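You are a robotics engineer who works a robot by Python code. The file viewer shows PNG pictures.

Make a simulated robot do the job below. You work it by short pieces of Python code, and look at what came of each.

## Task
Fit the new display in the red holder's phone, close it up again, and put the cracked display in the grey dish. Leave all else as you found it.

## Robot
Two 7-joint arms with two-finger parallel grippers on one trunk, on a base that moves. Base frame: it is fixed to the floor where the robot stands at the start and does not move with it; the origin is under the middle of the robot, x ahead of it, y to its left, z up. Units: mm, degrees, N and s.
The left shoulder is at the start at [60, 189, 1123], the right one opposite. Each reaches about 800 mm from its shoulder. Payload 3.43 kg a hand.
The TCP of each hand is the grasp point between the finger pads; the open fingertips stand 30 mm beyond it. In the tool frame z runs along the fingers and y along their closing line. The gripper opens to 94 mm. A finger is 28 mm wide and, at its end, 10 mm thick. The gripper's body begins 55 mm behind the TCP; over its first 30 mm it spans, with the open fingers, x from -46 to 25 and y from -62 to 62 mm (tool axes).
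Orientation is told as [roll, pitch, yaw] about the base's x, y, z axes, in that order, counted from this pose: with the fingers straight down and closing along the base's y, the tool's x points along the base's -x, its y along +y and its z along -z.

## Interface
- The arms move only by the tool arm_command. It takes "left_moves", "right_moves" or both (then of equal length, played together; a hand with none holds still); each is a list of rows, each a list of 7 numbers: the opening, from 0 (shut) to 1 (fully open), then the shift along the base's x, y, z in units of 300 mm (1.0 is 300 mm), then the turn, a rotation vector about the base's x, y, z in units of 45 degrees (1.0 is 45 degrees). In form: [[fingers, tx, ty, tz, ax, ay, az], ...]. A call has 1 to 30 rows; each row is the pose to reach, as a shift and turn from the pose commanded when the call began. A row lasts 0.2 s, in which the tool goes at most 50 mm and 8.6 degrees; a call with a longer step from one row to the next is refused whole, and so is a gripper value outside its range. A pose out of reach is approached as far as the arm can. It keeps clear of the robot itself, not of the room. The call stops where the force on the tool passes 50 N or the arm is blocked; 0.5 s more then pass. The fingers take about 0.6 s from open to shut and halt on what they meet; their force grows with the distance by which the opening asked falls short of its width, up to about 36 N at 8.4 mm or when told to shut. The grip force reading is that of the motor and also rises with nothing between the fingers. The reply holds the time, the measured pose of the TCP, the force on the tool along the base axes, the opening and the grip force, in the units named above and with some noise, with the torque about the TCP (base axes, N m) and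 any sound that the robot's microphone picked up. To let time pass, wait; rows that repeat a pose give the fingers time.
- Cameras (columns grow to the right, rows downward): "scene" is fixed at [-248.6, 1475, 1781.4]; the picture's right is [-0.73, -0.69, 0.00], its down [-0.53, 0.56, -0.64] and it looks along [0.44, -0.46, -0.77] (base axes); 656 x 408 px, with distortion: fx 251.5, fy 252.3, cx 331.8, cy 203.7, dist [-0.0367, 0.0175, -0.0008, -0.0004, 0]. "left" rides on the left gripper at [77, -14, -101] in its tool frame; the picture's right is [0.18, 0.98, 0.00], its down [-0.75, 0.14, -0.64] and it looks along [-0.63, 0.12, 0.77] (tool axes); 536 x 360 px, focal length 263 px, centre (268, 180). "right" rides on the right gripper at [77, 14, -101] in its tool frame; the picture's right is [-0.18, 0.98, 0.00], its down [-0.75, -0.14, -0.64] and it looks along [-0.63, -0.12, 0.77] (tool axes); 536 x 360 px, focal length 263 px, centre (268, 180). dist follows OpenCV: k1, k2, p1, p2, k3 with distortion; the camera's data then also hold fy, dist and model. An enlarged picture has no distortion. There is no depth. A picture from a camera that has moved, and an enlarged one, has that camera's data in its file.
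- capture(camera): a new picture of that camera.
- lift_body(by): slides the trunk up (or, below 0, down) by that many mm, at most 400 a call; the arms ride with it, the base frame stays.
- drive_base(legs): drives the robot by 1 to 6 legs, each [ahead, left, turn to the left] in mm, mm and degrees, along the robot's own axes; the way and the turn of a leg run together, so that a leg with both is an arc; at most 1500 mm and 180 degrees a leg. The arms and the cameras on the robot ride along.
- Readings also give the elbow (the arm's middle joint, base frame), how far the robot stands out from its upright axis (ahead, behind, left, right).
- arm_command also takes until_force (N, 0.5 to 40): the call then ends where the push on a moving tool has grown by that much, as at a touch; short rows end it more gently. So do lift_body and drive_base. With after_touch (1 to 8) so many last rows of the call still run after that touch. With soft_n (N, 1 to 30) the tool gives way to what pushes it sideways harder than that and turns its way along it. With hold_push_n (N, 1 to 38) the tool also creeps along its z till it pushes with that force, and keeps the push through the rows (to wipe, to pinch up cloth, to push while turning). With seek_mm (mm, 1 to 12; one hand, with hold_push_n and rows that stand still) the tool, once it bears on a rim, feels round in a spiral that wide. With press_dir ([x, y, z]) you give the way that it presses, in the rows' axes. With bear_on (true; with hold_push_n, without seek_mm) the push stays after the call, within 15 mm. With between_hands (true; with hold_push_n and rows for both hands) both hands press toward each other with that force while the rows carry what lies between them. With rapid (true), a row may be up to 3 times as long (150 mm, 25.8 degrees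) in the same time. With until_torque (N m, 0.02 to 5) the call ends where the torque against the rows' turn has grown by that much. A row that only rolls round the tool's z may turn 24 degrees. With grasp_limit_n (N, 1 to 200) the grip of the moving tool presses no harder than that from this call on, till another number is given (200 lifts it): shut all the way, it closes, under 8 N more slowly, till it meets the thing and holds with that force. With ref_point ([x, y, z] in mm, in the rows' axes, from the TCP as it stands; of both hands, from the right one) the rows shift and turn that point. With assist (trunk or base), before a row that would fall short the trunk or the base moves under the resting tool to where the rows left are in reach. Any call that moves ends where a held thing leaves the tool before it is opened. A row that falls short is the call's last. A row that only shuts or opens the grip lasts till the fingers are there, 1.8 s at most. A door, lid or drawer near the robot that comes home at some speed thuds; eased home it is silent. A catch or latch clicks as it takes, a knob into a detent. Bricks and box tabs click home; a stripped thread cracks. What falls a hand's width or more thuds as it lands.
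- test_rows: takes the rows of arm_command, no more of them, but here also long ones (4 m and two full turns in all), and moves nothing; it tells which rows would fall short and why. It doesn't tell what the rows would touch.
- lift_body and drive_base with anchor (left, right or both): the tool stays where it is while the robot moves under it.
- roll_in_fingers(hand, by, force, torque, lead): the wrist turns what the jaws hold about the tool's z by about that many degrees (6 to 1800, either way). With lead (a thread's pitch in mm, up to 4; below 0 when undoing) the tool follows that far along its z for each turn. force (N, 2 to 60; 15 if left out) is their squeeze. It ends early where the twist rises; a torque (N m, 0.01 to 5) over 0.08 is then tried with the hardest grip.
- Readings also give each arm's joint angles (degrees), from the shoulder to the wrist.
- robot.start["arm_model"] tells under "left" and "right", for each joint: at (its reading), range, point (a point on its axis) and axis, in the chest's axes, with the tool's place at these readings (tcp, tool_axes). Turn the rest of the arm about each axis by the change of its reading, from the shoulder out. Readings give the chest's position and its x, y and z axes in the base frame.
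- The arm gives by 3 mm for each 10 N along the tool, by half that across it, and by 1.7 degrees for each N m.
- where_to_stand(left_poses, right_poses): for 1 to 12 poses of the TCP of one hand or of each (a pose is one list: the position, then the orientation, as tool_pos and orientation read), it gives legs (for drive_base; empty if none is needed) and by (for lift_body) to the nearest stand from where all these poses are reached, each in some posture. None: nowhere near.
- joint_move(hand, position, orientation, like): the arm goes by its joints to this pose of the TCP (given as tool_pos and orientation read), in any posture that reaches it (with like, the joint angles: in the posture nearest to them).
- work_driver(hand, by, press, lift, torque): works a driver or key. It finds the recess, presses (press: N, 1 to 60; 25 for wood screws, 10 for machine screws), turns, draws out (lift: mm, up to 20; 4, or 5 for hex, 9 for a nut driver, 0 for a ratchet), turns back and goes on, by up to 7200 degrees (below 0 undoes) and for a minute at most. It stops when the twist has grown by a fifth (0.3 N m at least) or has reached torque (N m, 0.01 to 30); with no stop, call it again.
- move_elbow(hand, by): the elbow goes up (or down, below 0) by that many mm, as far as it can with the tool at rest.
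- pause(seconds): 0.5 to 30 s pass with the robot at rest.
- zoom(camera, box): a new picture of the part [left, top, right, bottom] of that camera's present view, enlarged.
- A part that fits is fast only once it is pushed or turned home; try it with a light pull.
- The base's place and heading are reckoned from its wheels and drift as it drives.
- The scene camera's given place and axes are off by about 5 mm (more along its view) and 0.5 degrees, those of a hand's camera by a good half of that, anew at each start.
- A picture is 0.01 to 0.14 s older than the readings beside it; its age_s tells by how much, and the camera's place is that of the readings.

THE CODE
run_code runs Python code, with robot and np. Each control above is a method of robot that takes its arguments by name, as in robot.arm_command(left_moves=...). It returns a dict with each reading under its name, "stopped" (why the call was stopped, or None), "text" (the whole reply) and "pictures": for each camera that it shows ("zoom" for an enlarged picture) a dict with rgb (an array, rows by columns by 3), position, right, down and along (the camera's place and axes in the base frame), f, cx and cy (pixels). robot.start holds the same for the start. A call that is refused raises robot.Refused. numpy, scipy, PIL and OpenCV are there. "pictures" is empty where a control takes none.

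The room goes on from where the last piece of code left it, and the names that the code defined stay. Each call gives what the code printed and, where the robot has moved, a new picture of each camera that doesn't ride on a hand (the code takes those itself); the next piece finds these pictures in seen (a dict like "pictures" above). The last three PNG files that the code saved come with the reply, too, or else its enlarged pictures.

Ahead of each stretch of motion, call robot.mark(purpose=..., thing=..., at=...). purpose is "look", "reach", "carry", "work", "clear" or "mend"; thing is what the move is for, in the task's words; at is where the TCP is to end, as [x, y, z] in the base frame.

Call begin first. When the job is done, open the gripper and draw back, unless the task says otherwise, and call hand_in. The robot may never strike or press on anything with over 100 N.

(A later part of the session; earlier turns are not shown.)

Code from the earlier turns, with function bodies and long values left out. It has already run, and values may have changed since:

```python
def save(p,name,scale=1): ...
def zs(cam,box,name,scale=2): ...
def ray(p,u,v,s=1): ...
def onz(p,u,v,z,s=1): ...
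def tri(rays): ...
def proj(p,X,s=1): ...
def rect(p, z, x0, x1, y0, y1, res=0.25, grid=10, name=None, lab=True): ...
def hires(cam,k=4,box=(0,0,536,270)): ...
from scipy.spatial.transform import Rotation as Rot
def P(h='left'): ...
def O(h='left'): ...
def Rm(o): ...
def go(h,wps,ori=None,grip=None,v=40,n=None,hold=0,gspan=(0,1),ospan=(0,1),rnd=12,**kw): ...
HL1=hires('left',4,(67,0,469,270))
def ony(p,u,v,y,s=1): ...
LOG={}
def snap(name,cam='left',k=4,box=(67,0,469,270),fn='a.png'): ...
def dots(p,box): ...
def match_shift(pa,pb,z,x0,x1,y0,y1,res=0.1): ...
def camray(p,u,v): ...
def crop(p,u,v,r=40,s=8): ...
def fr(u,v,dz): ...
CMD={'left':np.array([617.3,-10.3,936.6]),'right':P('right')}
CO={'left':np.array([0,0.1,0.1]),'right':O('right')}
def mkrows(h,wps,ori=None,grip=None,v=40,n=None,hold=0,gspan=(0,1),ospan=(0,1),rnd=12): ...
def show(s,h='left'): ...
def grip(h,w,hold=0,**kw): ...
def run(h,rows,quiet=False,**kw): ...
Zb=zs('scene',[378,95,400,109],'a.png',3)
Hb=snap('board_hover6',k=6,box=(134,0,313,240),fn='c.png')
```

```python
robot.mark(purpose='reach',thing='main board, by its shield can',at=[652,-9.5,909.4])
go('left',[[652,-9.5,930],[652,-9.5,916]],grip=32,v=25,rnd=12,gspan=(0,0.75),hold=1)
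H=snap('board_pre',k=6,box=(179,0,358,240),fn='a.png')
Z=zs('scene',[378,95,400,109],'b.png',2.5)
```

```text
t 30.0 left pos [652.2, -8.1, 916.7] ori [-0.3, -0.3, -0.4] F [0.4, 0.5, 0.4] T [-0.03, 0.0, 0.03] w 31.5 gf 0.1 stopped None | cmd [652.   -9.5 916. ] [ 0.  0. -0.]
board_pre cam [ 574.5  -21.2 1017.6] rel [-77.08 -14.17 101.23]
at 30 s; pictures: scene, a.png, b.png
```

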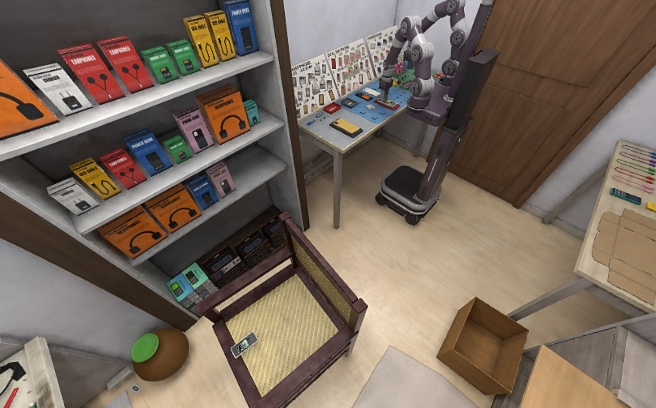

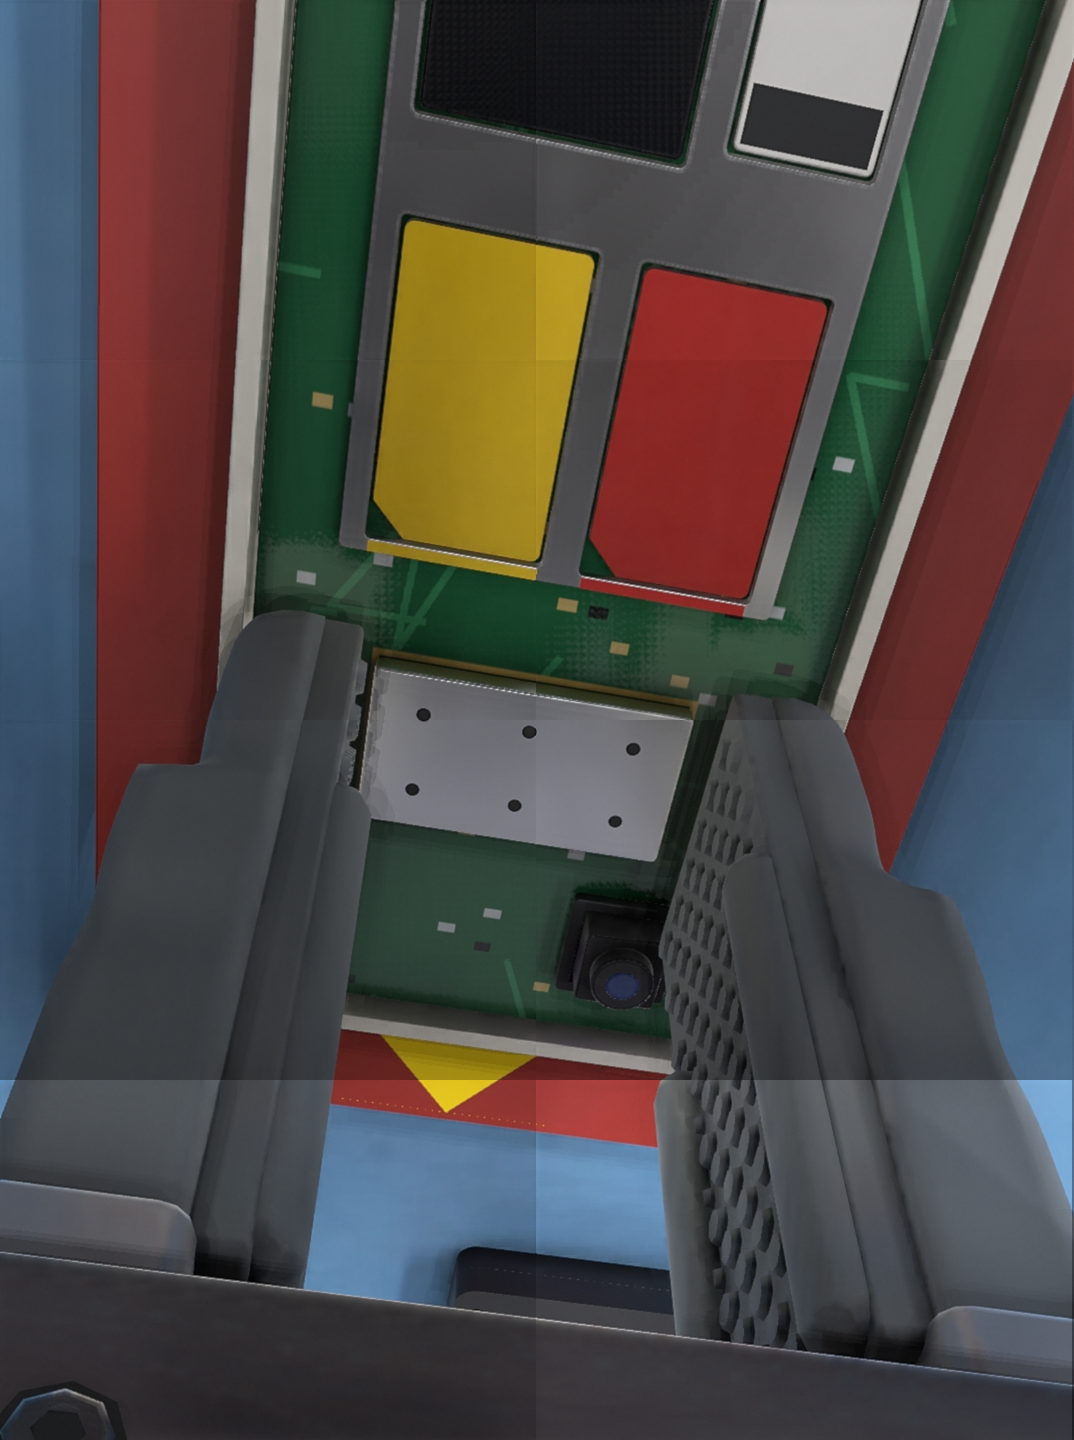

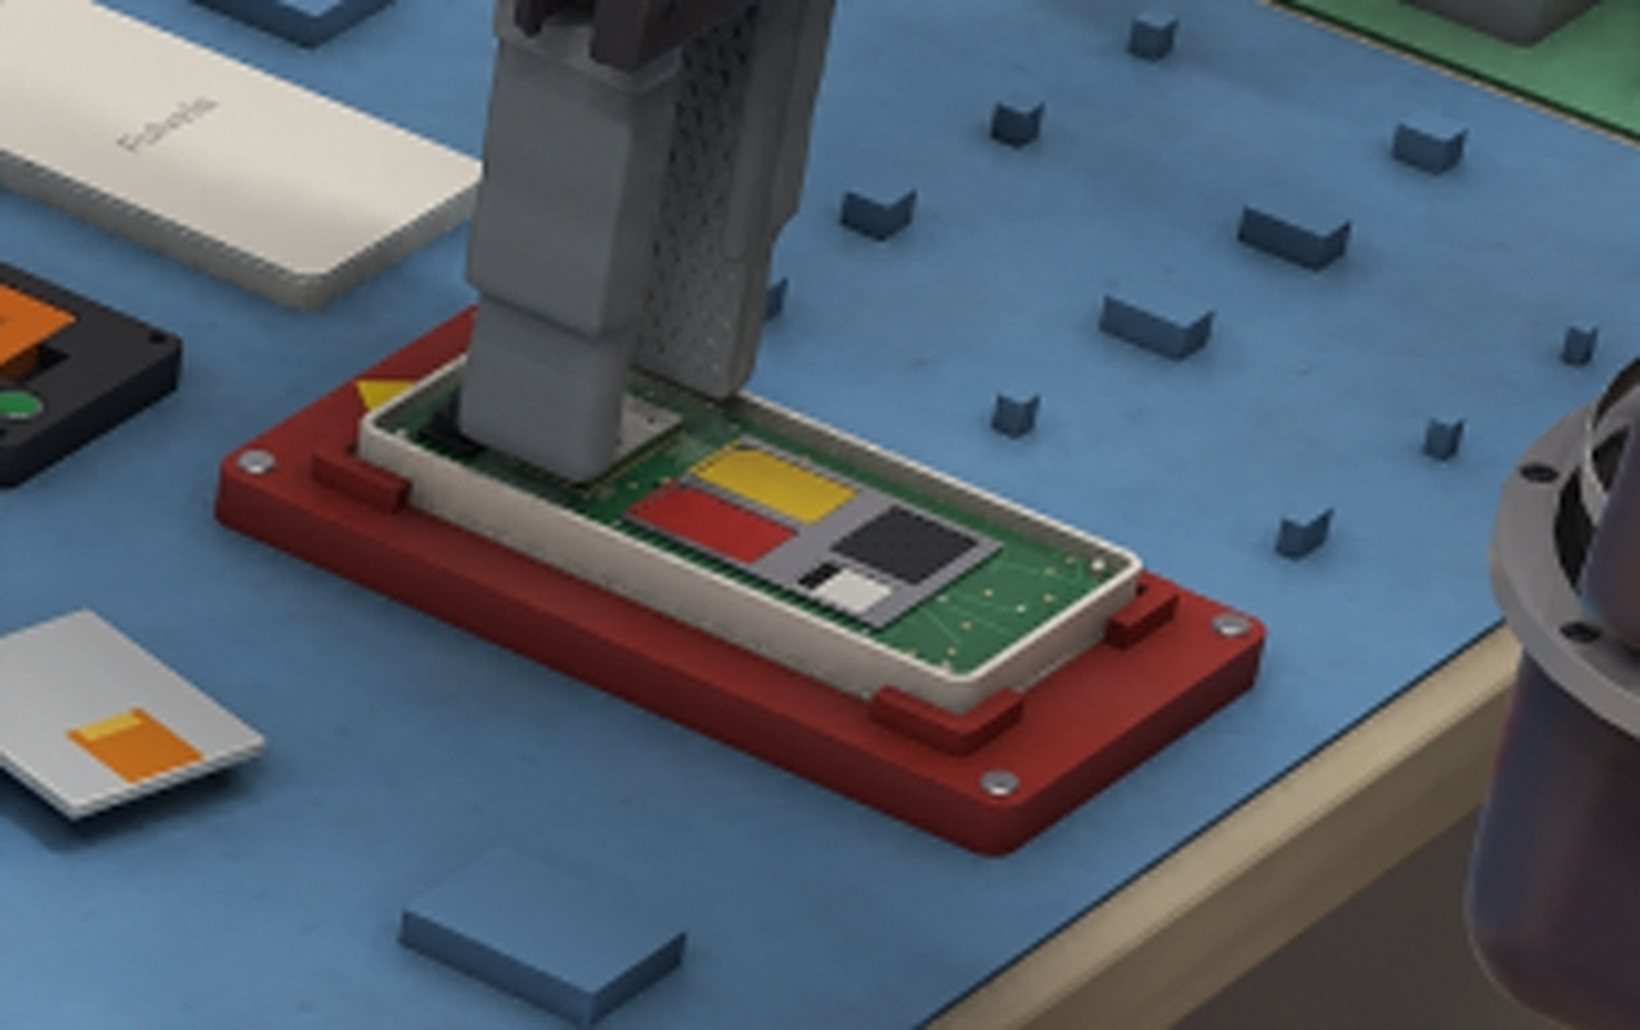

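```python
Rs=[]
for k,p in LOG.items():
    M=np.stack([p['right'],p['down'],p['along']],1); Rs.append(Rm(p['O']).inv()*Rot.from_matrix(M))
RC=Rot.concatenate(Rs).mean(); print([np.round((r*RC.inv()).as_rotvec(degrees=True),2) for r in Rs])
MC=RC.as_matrix(); print(MC.T)
def tf(p):
    q=dict(p); q.update(position=np.array([-72.5,-12.8,129.4]),right=MC[:,0],down=MC[:,1],along=MC[:,2]); return q
q=tf(HL1)
for nm,u,v in [('Rn',443,373),('Rf',448,556),('Ln',1157,501),('Lf',1088,655),('notchR',415,368.75),('notchL',1181.9,504.75)]: print(nm,onz(q,u,v,0))
q=tf(LOG['board_pre'])
for z in (-4.3,): 
    print('shield top',[onz(q,u,v,z) for u,v in [(377,668),(693,719),(657,862)]])
    print('holes',[onz(q,u,v,z) for u,v in [(423,715),(529,732),(633,749),(412,790),(514.5,805.5),(615,821.5)]])
print('tips',[onz(q,u,v,0) for u,v in [(364,626),(324,618),(733,695),(776,698),(660,945)]])
print('cage far',[onz(q,u,v,-5.6) for u,v in [(340,547),(771,619)]],'socket',onz(q,574,893,-5.5))
print('rim inner',[onz(q,u,v,-3.4) for u,v in [(247,600),(275,100),(830,700),(1030,90)]])
rect(q,-4.3,-40,40,-35,35,0.07,5,'a.png');
```

```text
[array([ 0.07,  0.05, -0.1 ]), array([-0.16,  0.04, -0.09]), array([-0.03, -0.  ,  0.01]), array([ 0.02, -0.01, -0.1 ]), array([ 0.1 , -0.  ,  0.08]), array([ 0.04, -0.09,  0.02]), array([ 0.01, -0.07,  0.01]), array([-0.07,  0.07,  0.09]), array([ 0.11, -0.11,  0.05]), array([0.  , 0.02, 0.03]), array([0.  , 0.02, 0.03]), array([-0.1 ,  0.09, -0.02])]
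[[-0.18  0.98  0.  ]
 [ 0.75  0.14  0.64]
 [ 0.63  0.12 -0.77]]
Rn [-13.5  -47.76   0.  ]
Rf [ 13.56 -47.95   0.  ]
Ln [-13.03  47.64   0.  ]
Lf [13.57 47.62  0.  ]
notchR [-13.41 -51.19   0.  ]
notchL [-13.12  51.22   0.  ]
shield top [array([ -7.61, -14.97,  -4.3 ]), array([-7.93, 14.48, -4.3 ]), array([ 7.81, 14.81, -4.3 ])]
holes [array([ -3.75, -10.22,  -4.3 ]), array([-3.84, -0.25, -4.3 ]), array([-3.9 ,  9.69, -4.3 ]), array([  4.23, -10.16,  -4.3 ]), array([ 4.1 , -0.21, -4.3 ]), array([ 4.06,  9.72, -4.3 ])]
tips [array([-13.35, -16.47,   0.  ]), array([-13.44, -19.93,   0.  ]), array([-12.93,  16.52,   0.  ]), array([-13.35,  20.36,   0.  ]), array([14.62, 16.47,  0.  ])]
cage far [array([-17.61, -19.52,  -5.6 ]), array([-18.13,  19.2 ,  -5.6 ])] socket [13.65  7.63 -5.5 ]
rim inner [array([-12.31, -26.91,  -3.4 ]), array([-50.4, -27.5,  -3.4]), array([-12.5 ,  26.15,  -3.4 ]), array([-60.98,  25.9 ,  -3.4 ])]
at 30 s; pictures: a.png
```

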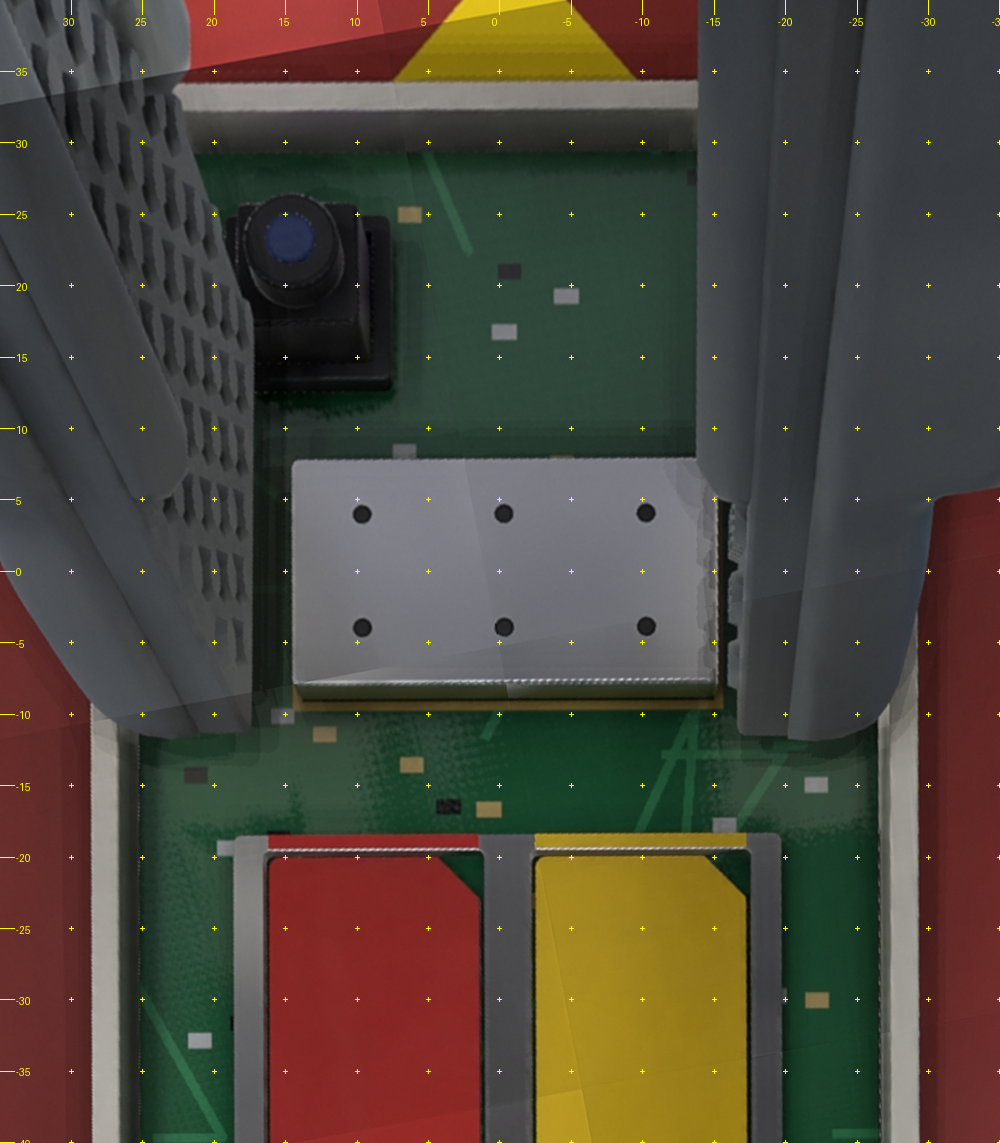

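```python
rows=mkrows('left',[[650.25,-9.75,914],[650.25,-9.75,906.5]],ori=[0,0,0.3],n=7,rnd=0.5,ospan=(0,0.4))
s=run('left',rows,until_force=2.0)
CO['left']=np.array([0,0,0.3])
H=snap('board_touch',k=6,box=(179,0,358,240),fn='a.png')
q=tf(H); rect(q,2.3,-40,40,-35,35,0.07,5,'b.png');
```

```text
!! z taken from reading
t 31.8 left pos [651.1, -9.5, 908.5] ori [-0.2, -0.2, 0.1] F [0.4, -0.1, 0.1] T [-0.03, -0.03, 0.03] w 31.5 gf 0.1 stopped stopped in row 7 (left hand): the force on the tool changed by as much as was asked; the commanded pose now lies on the row's line, as far along as the tool got | cmd [650.25  -9.75 909.27] [ 0.  0. -0.]
   >> stopped in row 7 (left hand): the force on the tool changed by as much as was asked; the commanded pose now lies on the row's line, as far along as the tool got
board_touch cam [ 572.6  -22.5 1010.5] rel [-78.17 -13.22 102.23]
at 32 s; pictures: scene, a.png, b.png
```

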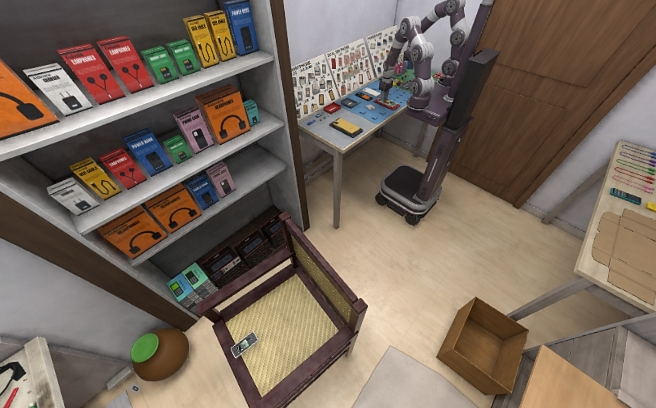

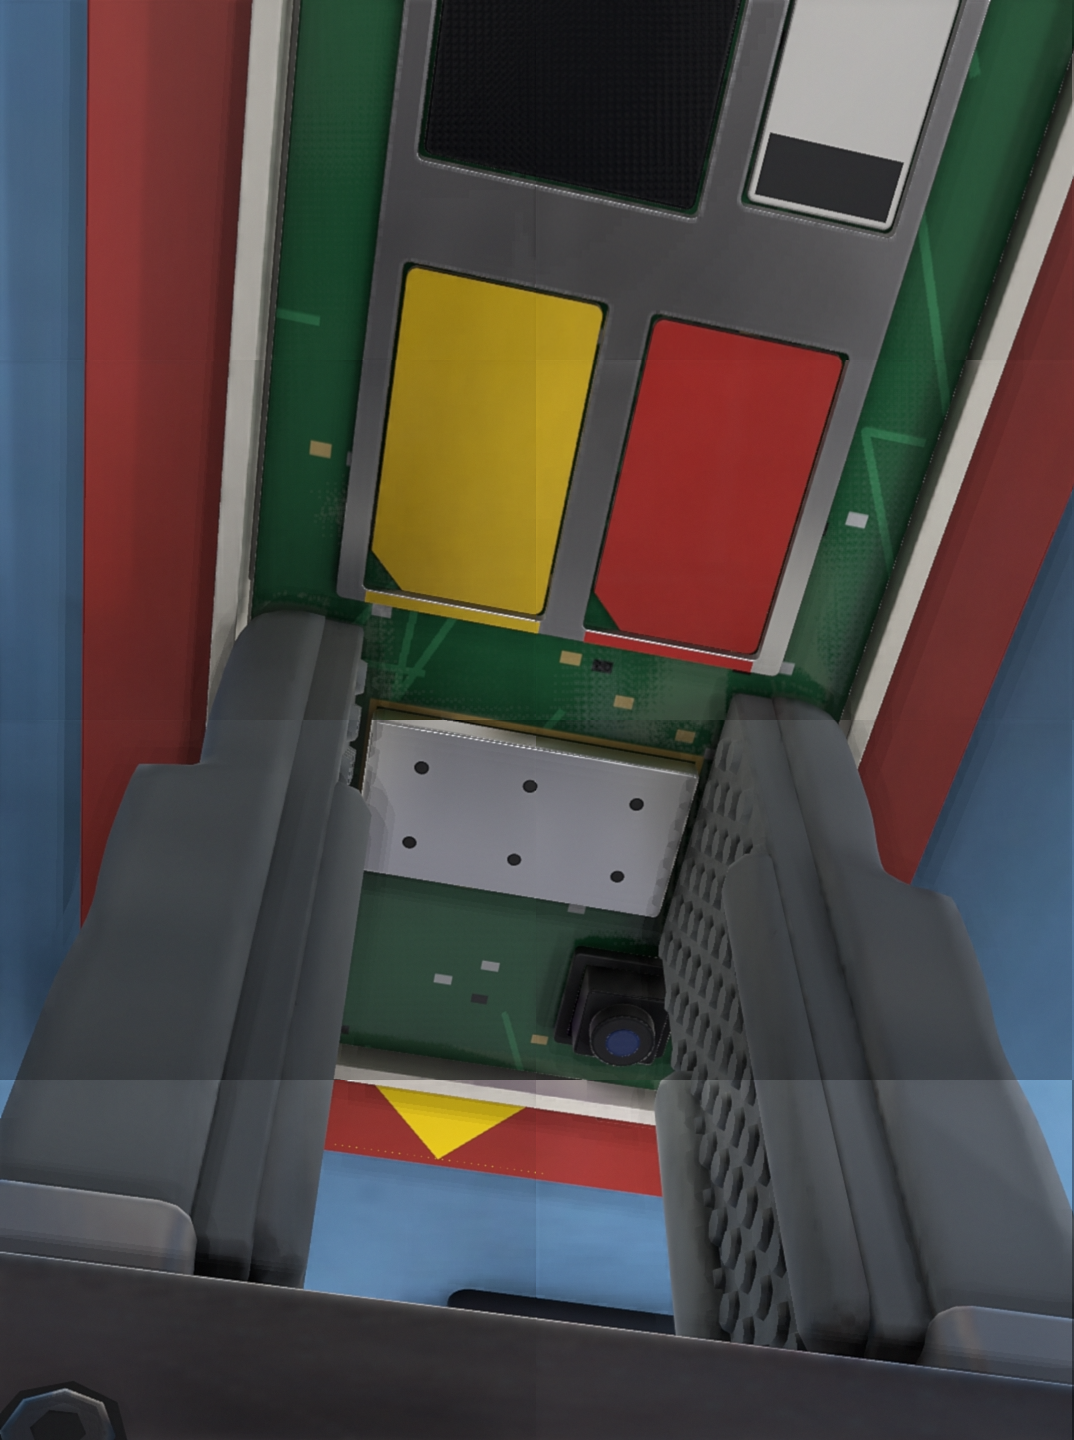

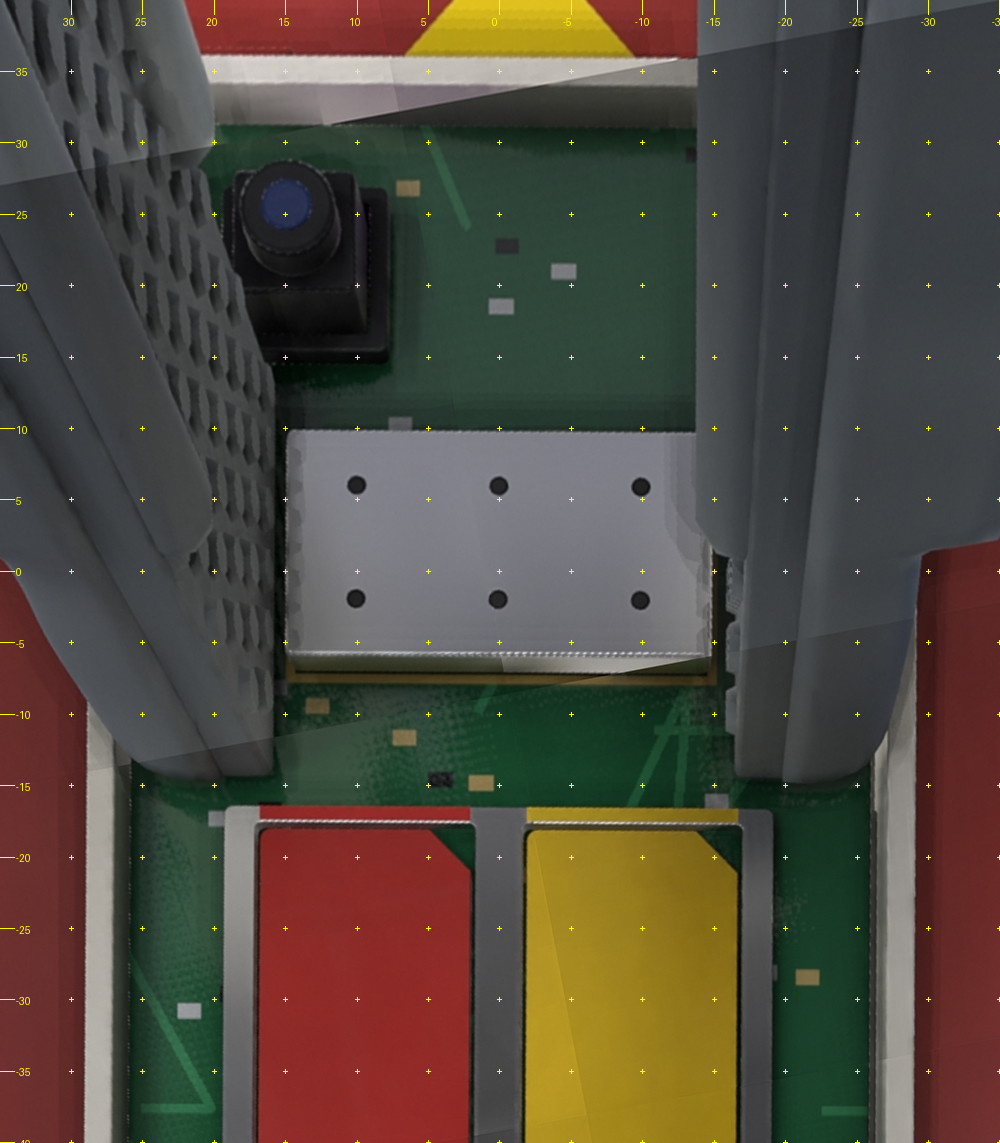

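```python
G_board=CMD['left'].copy()
grip('left',0,hold=1,grasp_limit_n=18)
H=snap('board_grip',fn=None)
robot.mark(purpose='work',thing='main board',at=[650.25,-9.75,919])
s=go('left',[G_board+[0,0,9]],n=8,until_force=3.0)
H=snap('board_pull')
Z=zs('scene',[378,95,400,109],'b.png',2.5)
```

```text
t 32.5 left pos [650.7, -9.7, 908.6] ori [-0.1, -0.1, 0.1] F [0.0, 0.1, 1.5] T [0.02, 0.04, -0.01] w 29.1 gf 16.7 stopped None | cmd [650.25  -9.75 909.27] [0.  0.  0.3]
board_grip cam [ 573.6  -22.9 1011.3] rel [-76.94 -13.24 102.81]
t 34.6 left pos [651.9, -9.2, 919.0] ori [-0.1, -0.1, 0.1] F [0.3, -0.4, 0.1] T [0.02, -0.05, 0.02] w 29.1 gf 16.7 stopped None | cmd [650.25  -9.75 918.27] [0.  0.  0.3]
board_pull cam [ 574.2  -22.9 1020.3] rel [-77.55 -13.74 101.41]
at 35 s; pictures: scene, a.png, b.png
```

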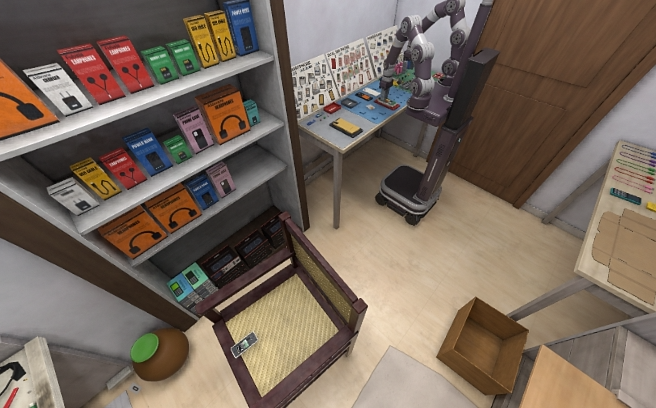

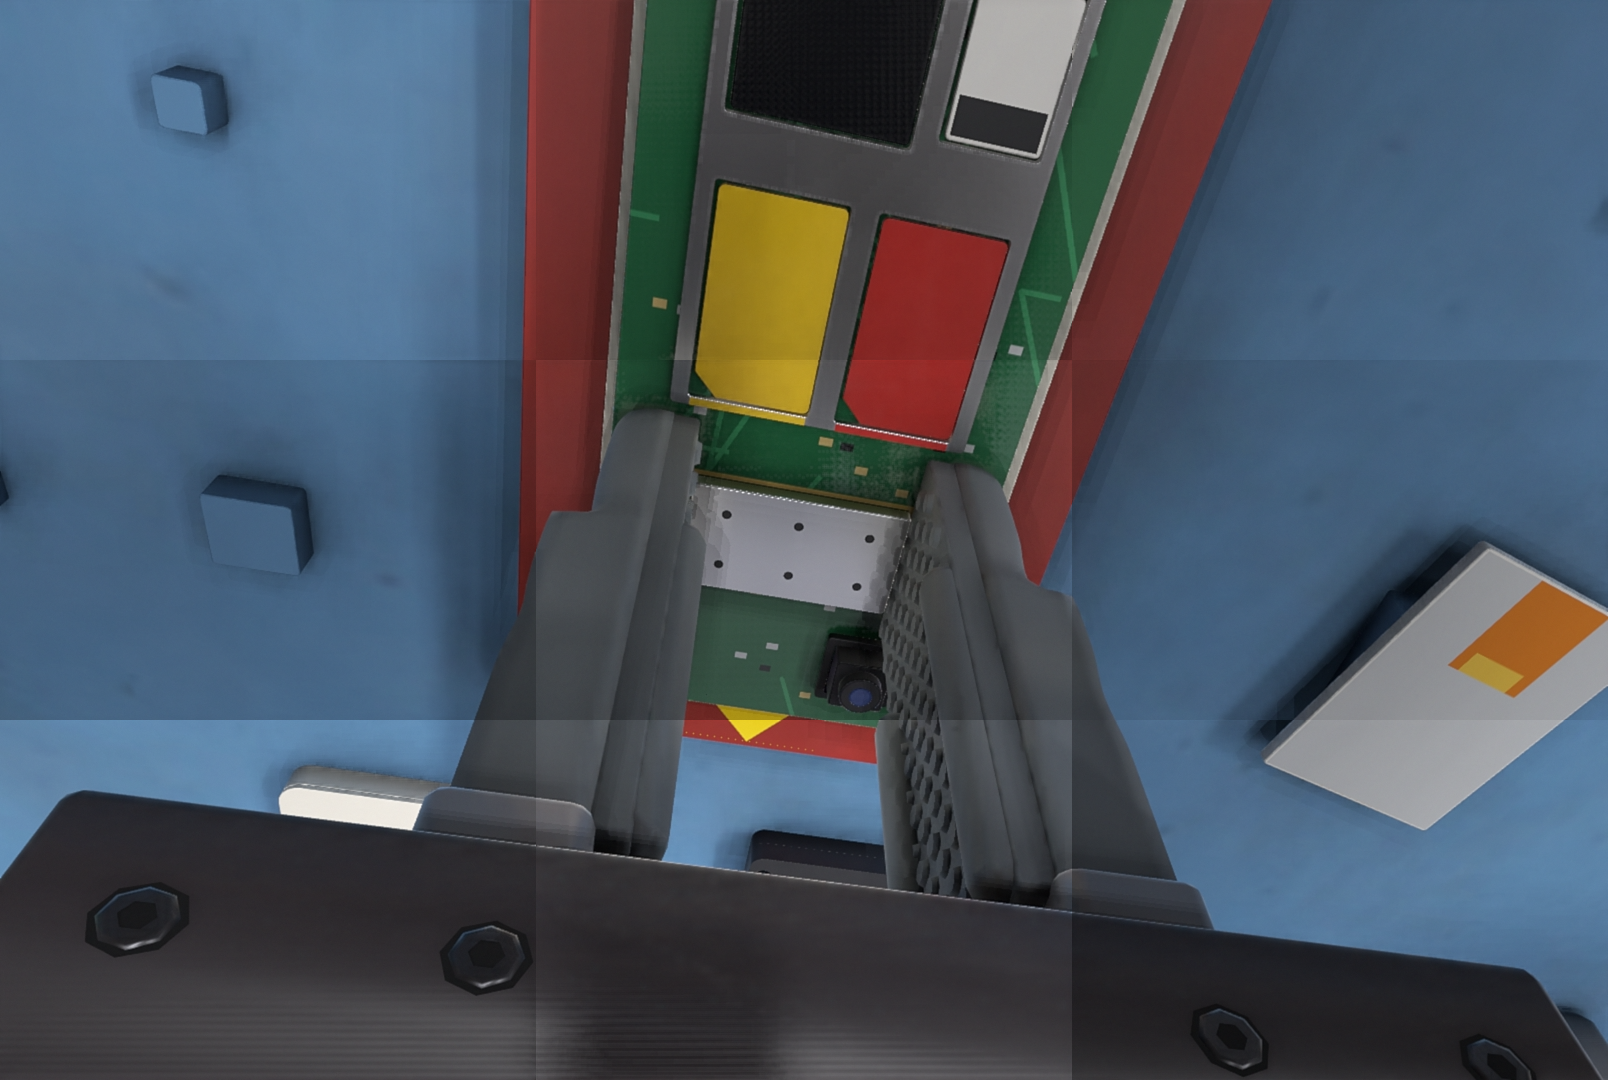

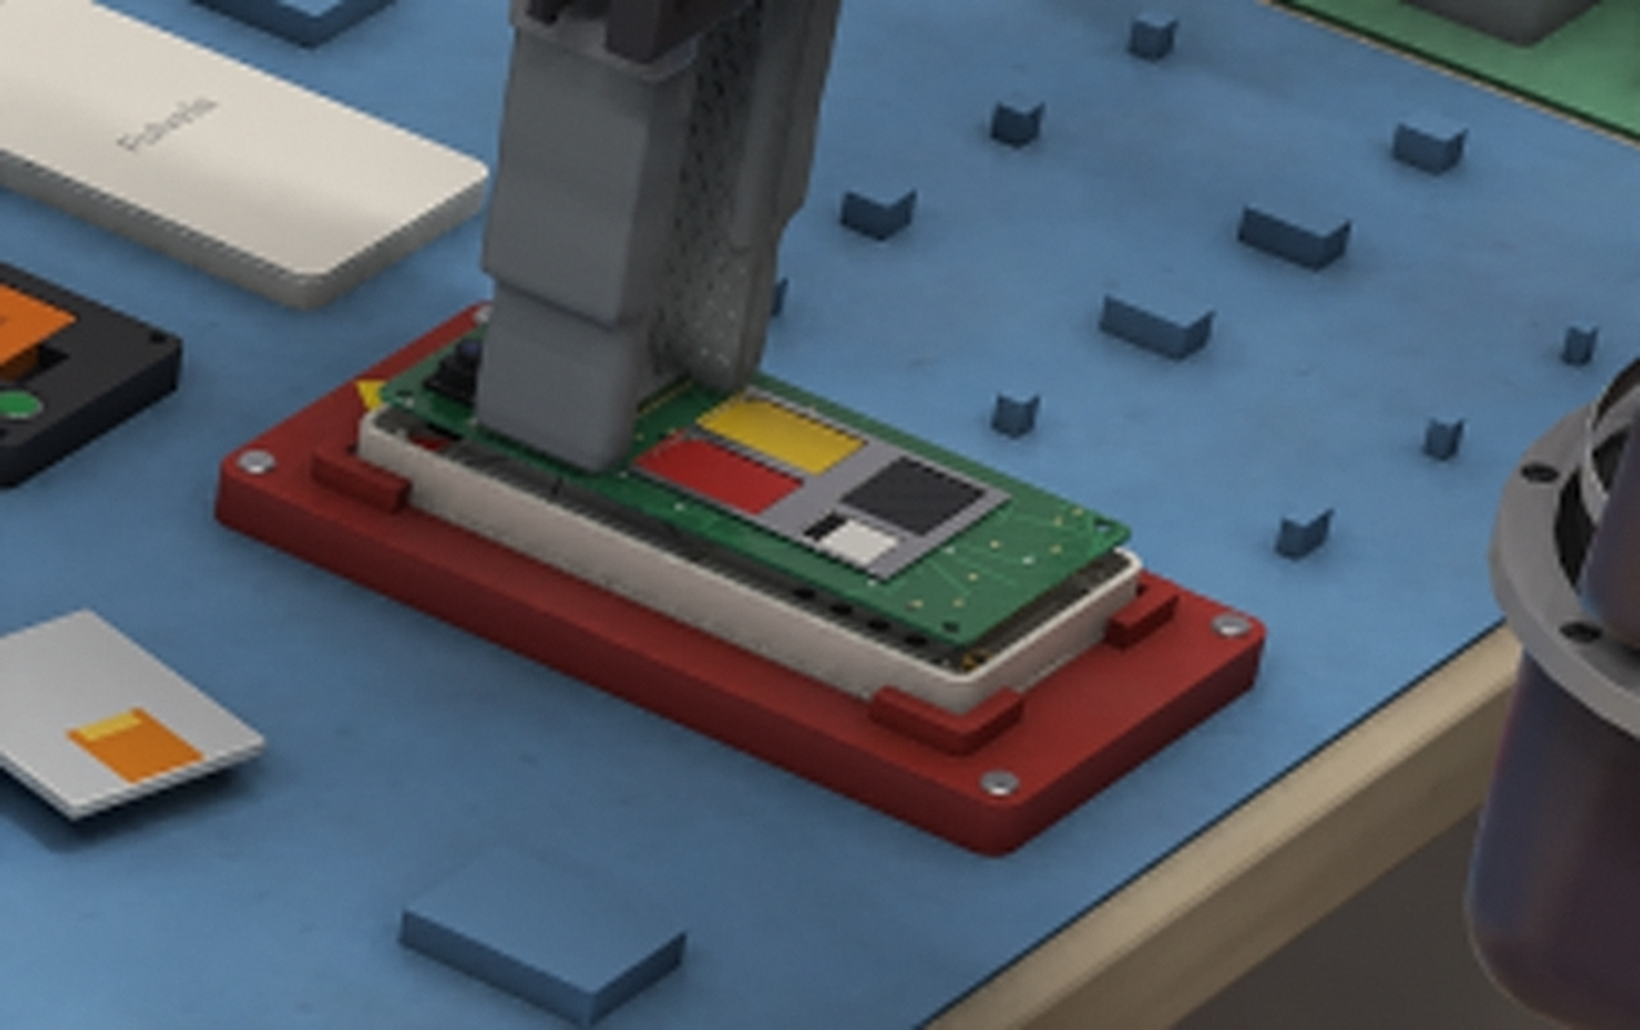

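```python
rows=mkrows('left',[[650.25,-9.75,948],[834,108.5,948],[834,108.5,906]],rnd=20,v=32)
print(robot.test_rows(left_moves=rows)['text'])
robot.mark(purpose='carry',thing='main board',at=[834,108.5,899.3])
run('left',rows)
H=snap('board_overE')
Z=zs('scene',[350,88,400,119],'b.png',2.5)
Zb=zs('scene',[378,95,400,109],'c.png',3)
```

```text
every row is in reach
t 37.5 left pos [834.1, 109.4, 905.6] ori [-0.2, -0.1, 0.1] F [-0.2, -0.2, 0.2] T [-0.02, 0.04, -0.01] w 29.1 gf 17.0 stopped None | cmd [834.  108.5 906. ] [0.  0.  0.3]
board_overE cam [ 757.1   96.1 1006.3] rel [-76.85 -13.52 100.79]
at 37 s; pictures: scene, a.png, b.png, c.png
```

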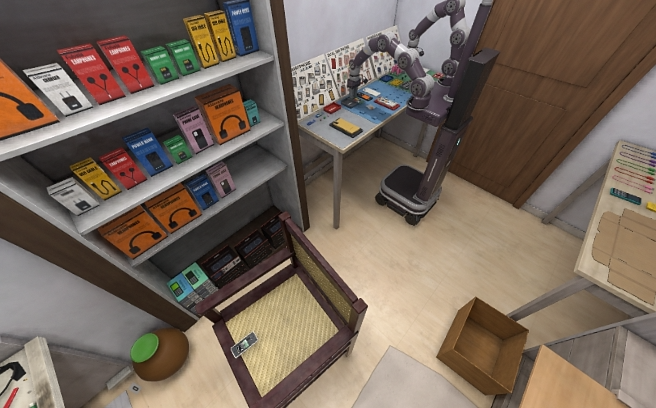

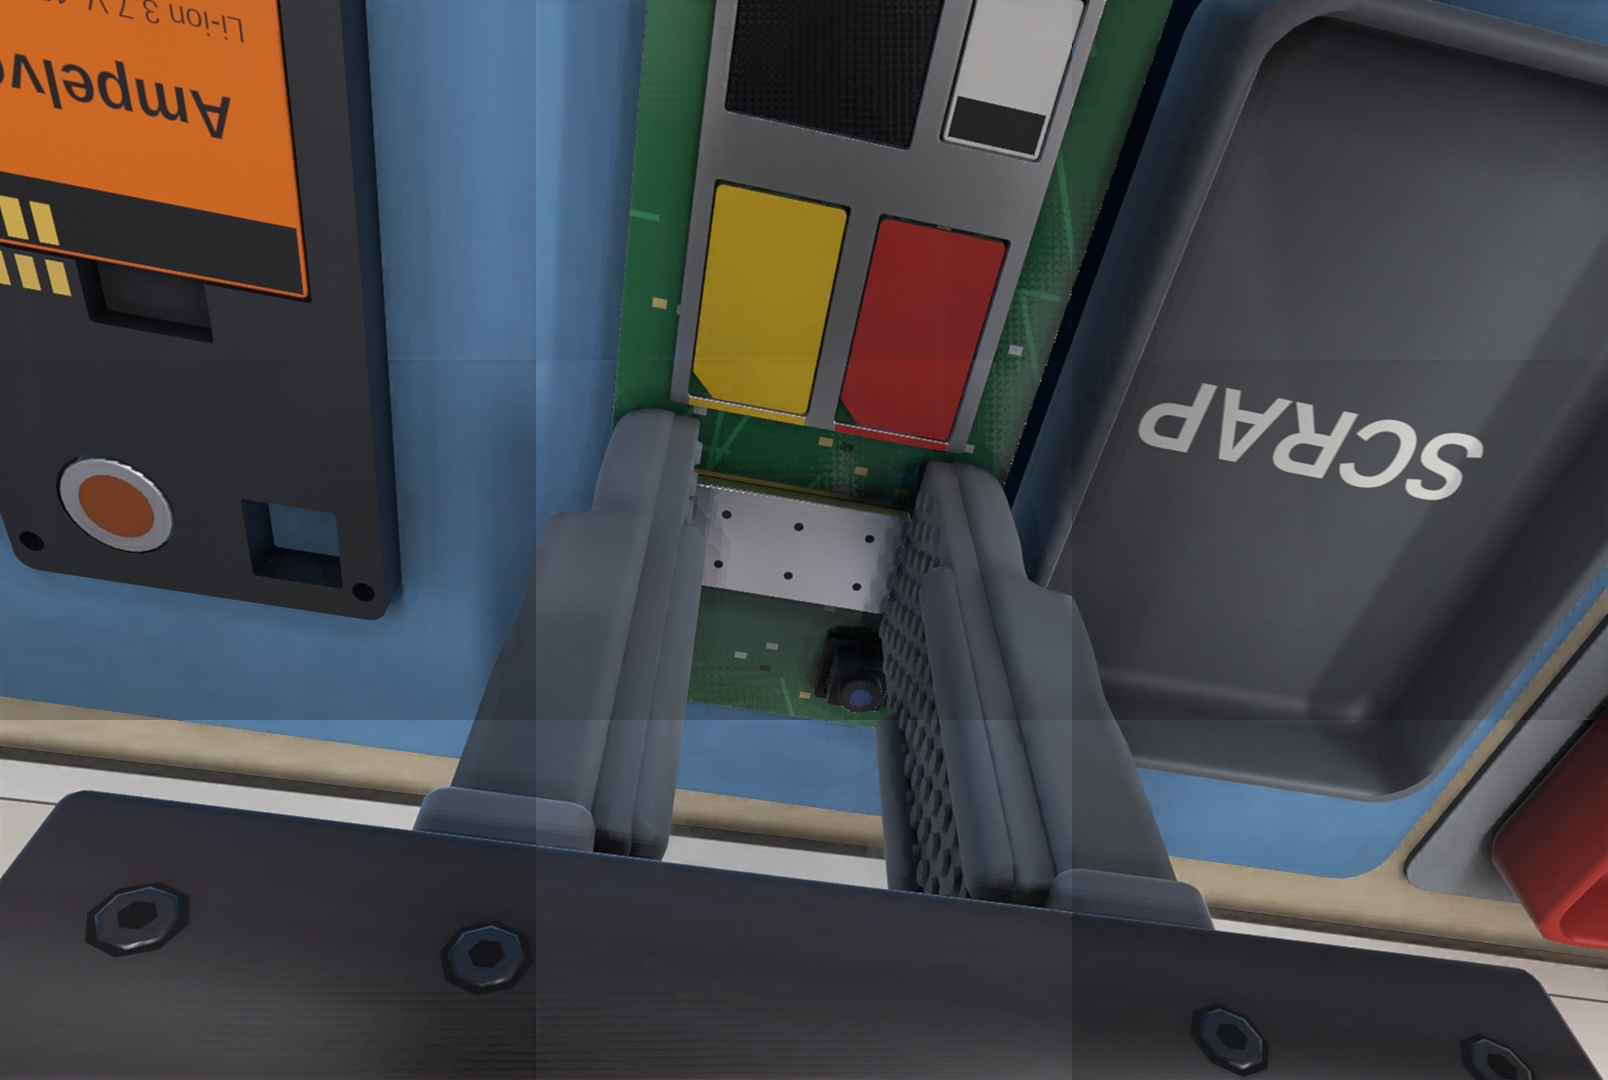

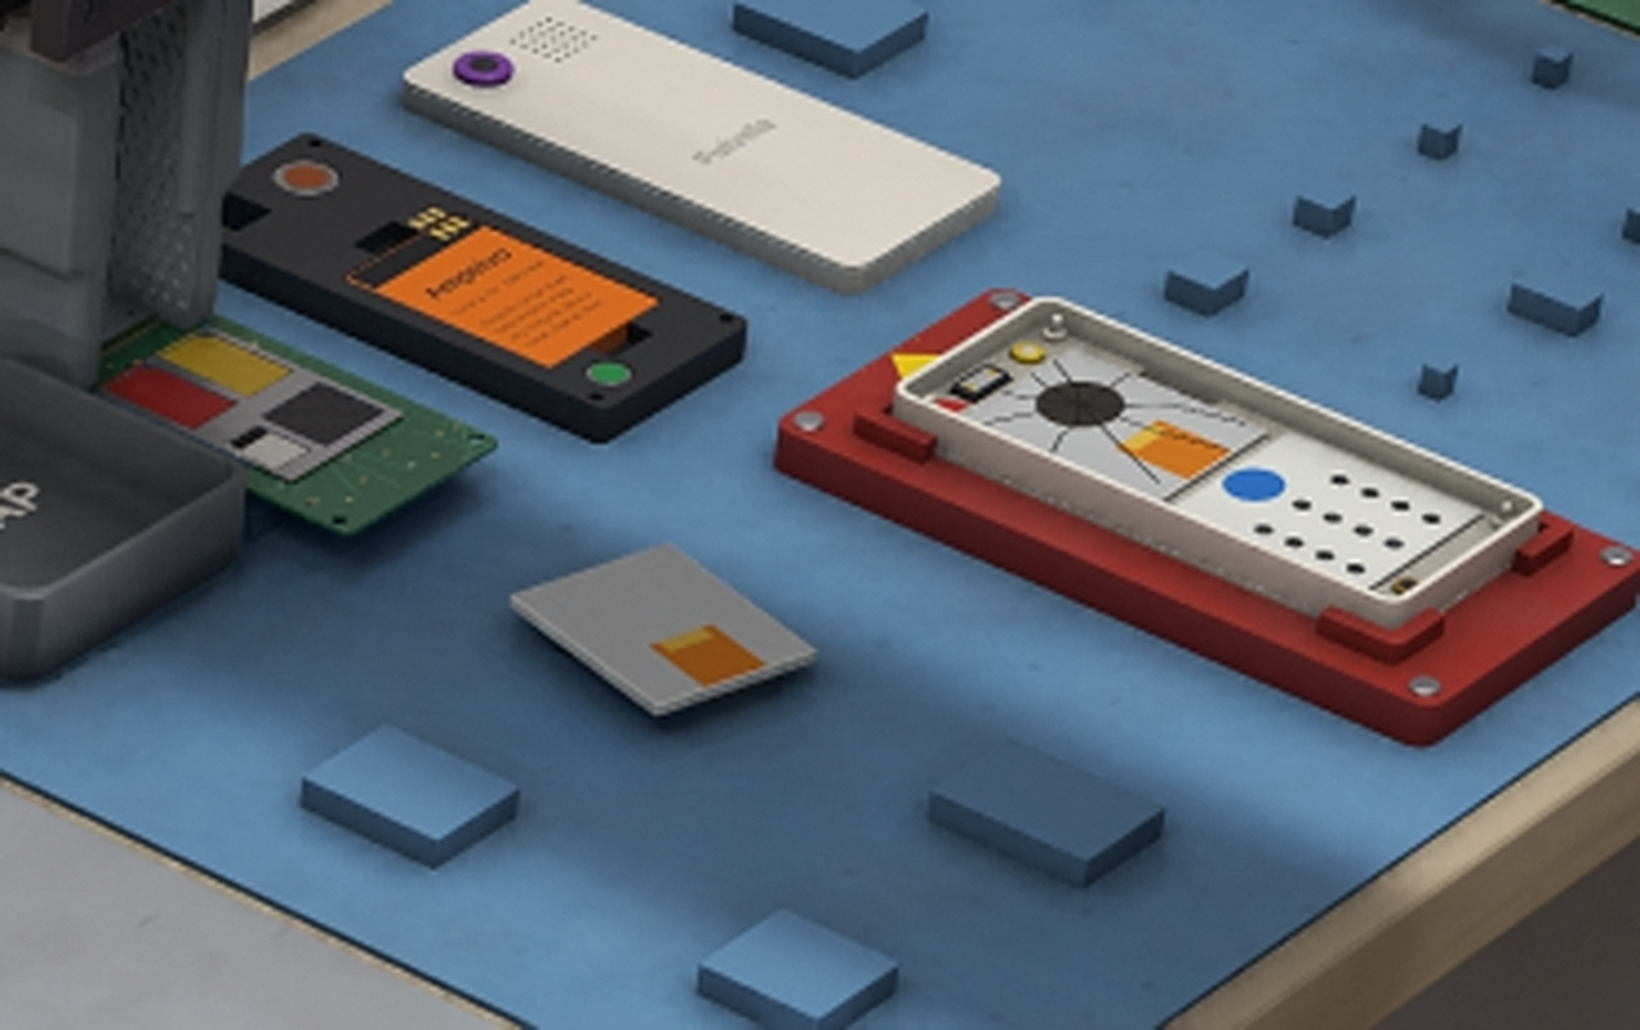

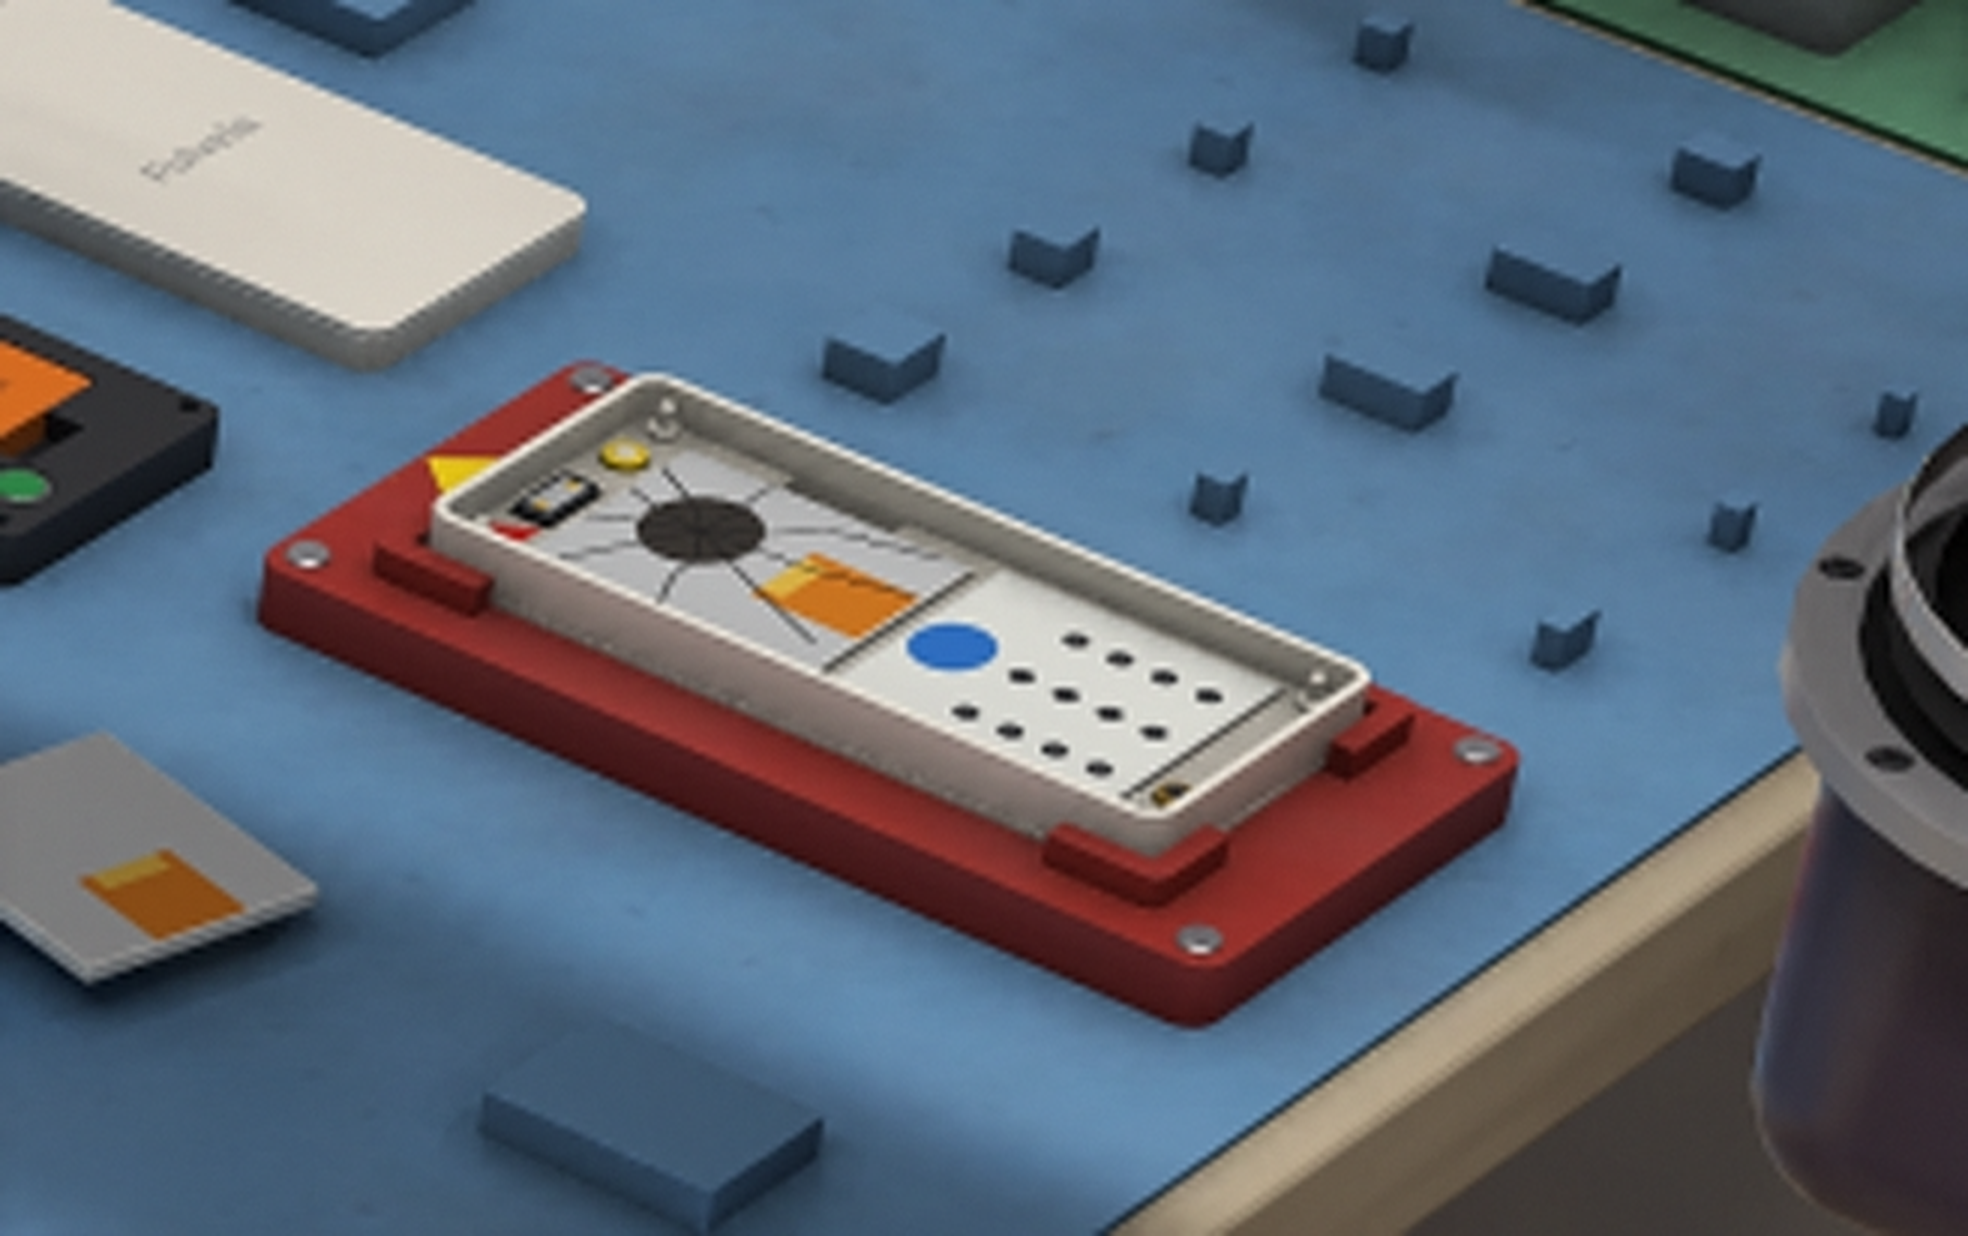

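```python
s=go('left',[[834,108.5,896]],n=6,until_force=2.0)
PL_board=CMD['left'].copy()
assert 897<PL_board[2]<902
snap('board_down',fn=None)
robot.mark(purpose='clear',thing='main board',at=[834,108.5,930])
grip('left',35)
robot.mark(purpose='reach',thing='cracked display',at=[645,-9.6,915])
go('left',[[834,108.5,945],[632,-9.6,945]],ori=[0,0,0.3],grip=70,rnd=30,gspan=(0.3,0.9),hold=1)
H=snap('disp_hover')
Hd=snap('disp_hover6',k=6,box=(179,0,358,240),fn='c.png')
rect(Hd,879,600,690,-45,25,0.07,5,'b.png');
```

```text
!! z taken from reading
t 39.0 left pos [834.2, 108.7, 899.7] ori [-0.2, -0.1, 0.1] F [-0.2, -0.8, -1.0] T [0.02, 0.04, 0.02] w 29.1 gf 16.9 stopped stopped in row 5 (left hand): the force on the tool changed by as much as was asked; the commanded pose now lies on the row's line, as far along as the tool got | cmd [834.  108.5 900.8] [0.  0.  0.3]
   >> stopped in row 5 (left hand): the force on the tool changed by as much as was asked; the commanded pose now lies on the row's line, as far along as the tool got
board_down cam [ 757.4   95.7 1002. ] rel [-76.64 -13.22 102.39]
t 39.7 left pos [834.6, 108.7, 899.8] ori [-0.2, 0.0, 0.1] F [0.1, 0.0, -0.4] T [0.01, -0.02, -0.01] w 35.2 gf 0.1 stopped None | cmd [834.  108.5 900.8] [0.  0.  0.3]
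t 42.5 left pos [634.1, -8.4, 945.1] ori [-0.2, -0.1, 0.2] F [0.6, 0.4, 0.5] T [0.0, 0.0, -0.01] w 70.2 gf 0.1 stopped None | cmd [632.   -9.6 945. ] [0.  0.  0.3]
disp_hover cam [ 556.5  -22.3 1046.9] rel [-77.47 -13.98 101.89]
disp_hover6 cam [ 556.5  -22.3 1046.9] rel [-77.47 -13.98 101.89]
at 42 s; pictures: scene, a.png, c.png, b.png
```

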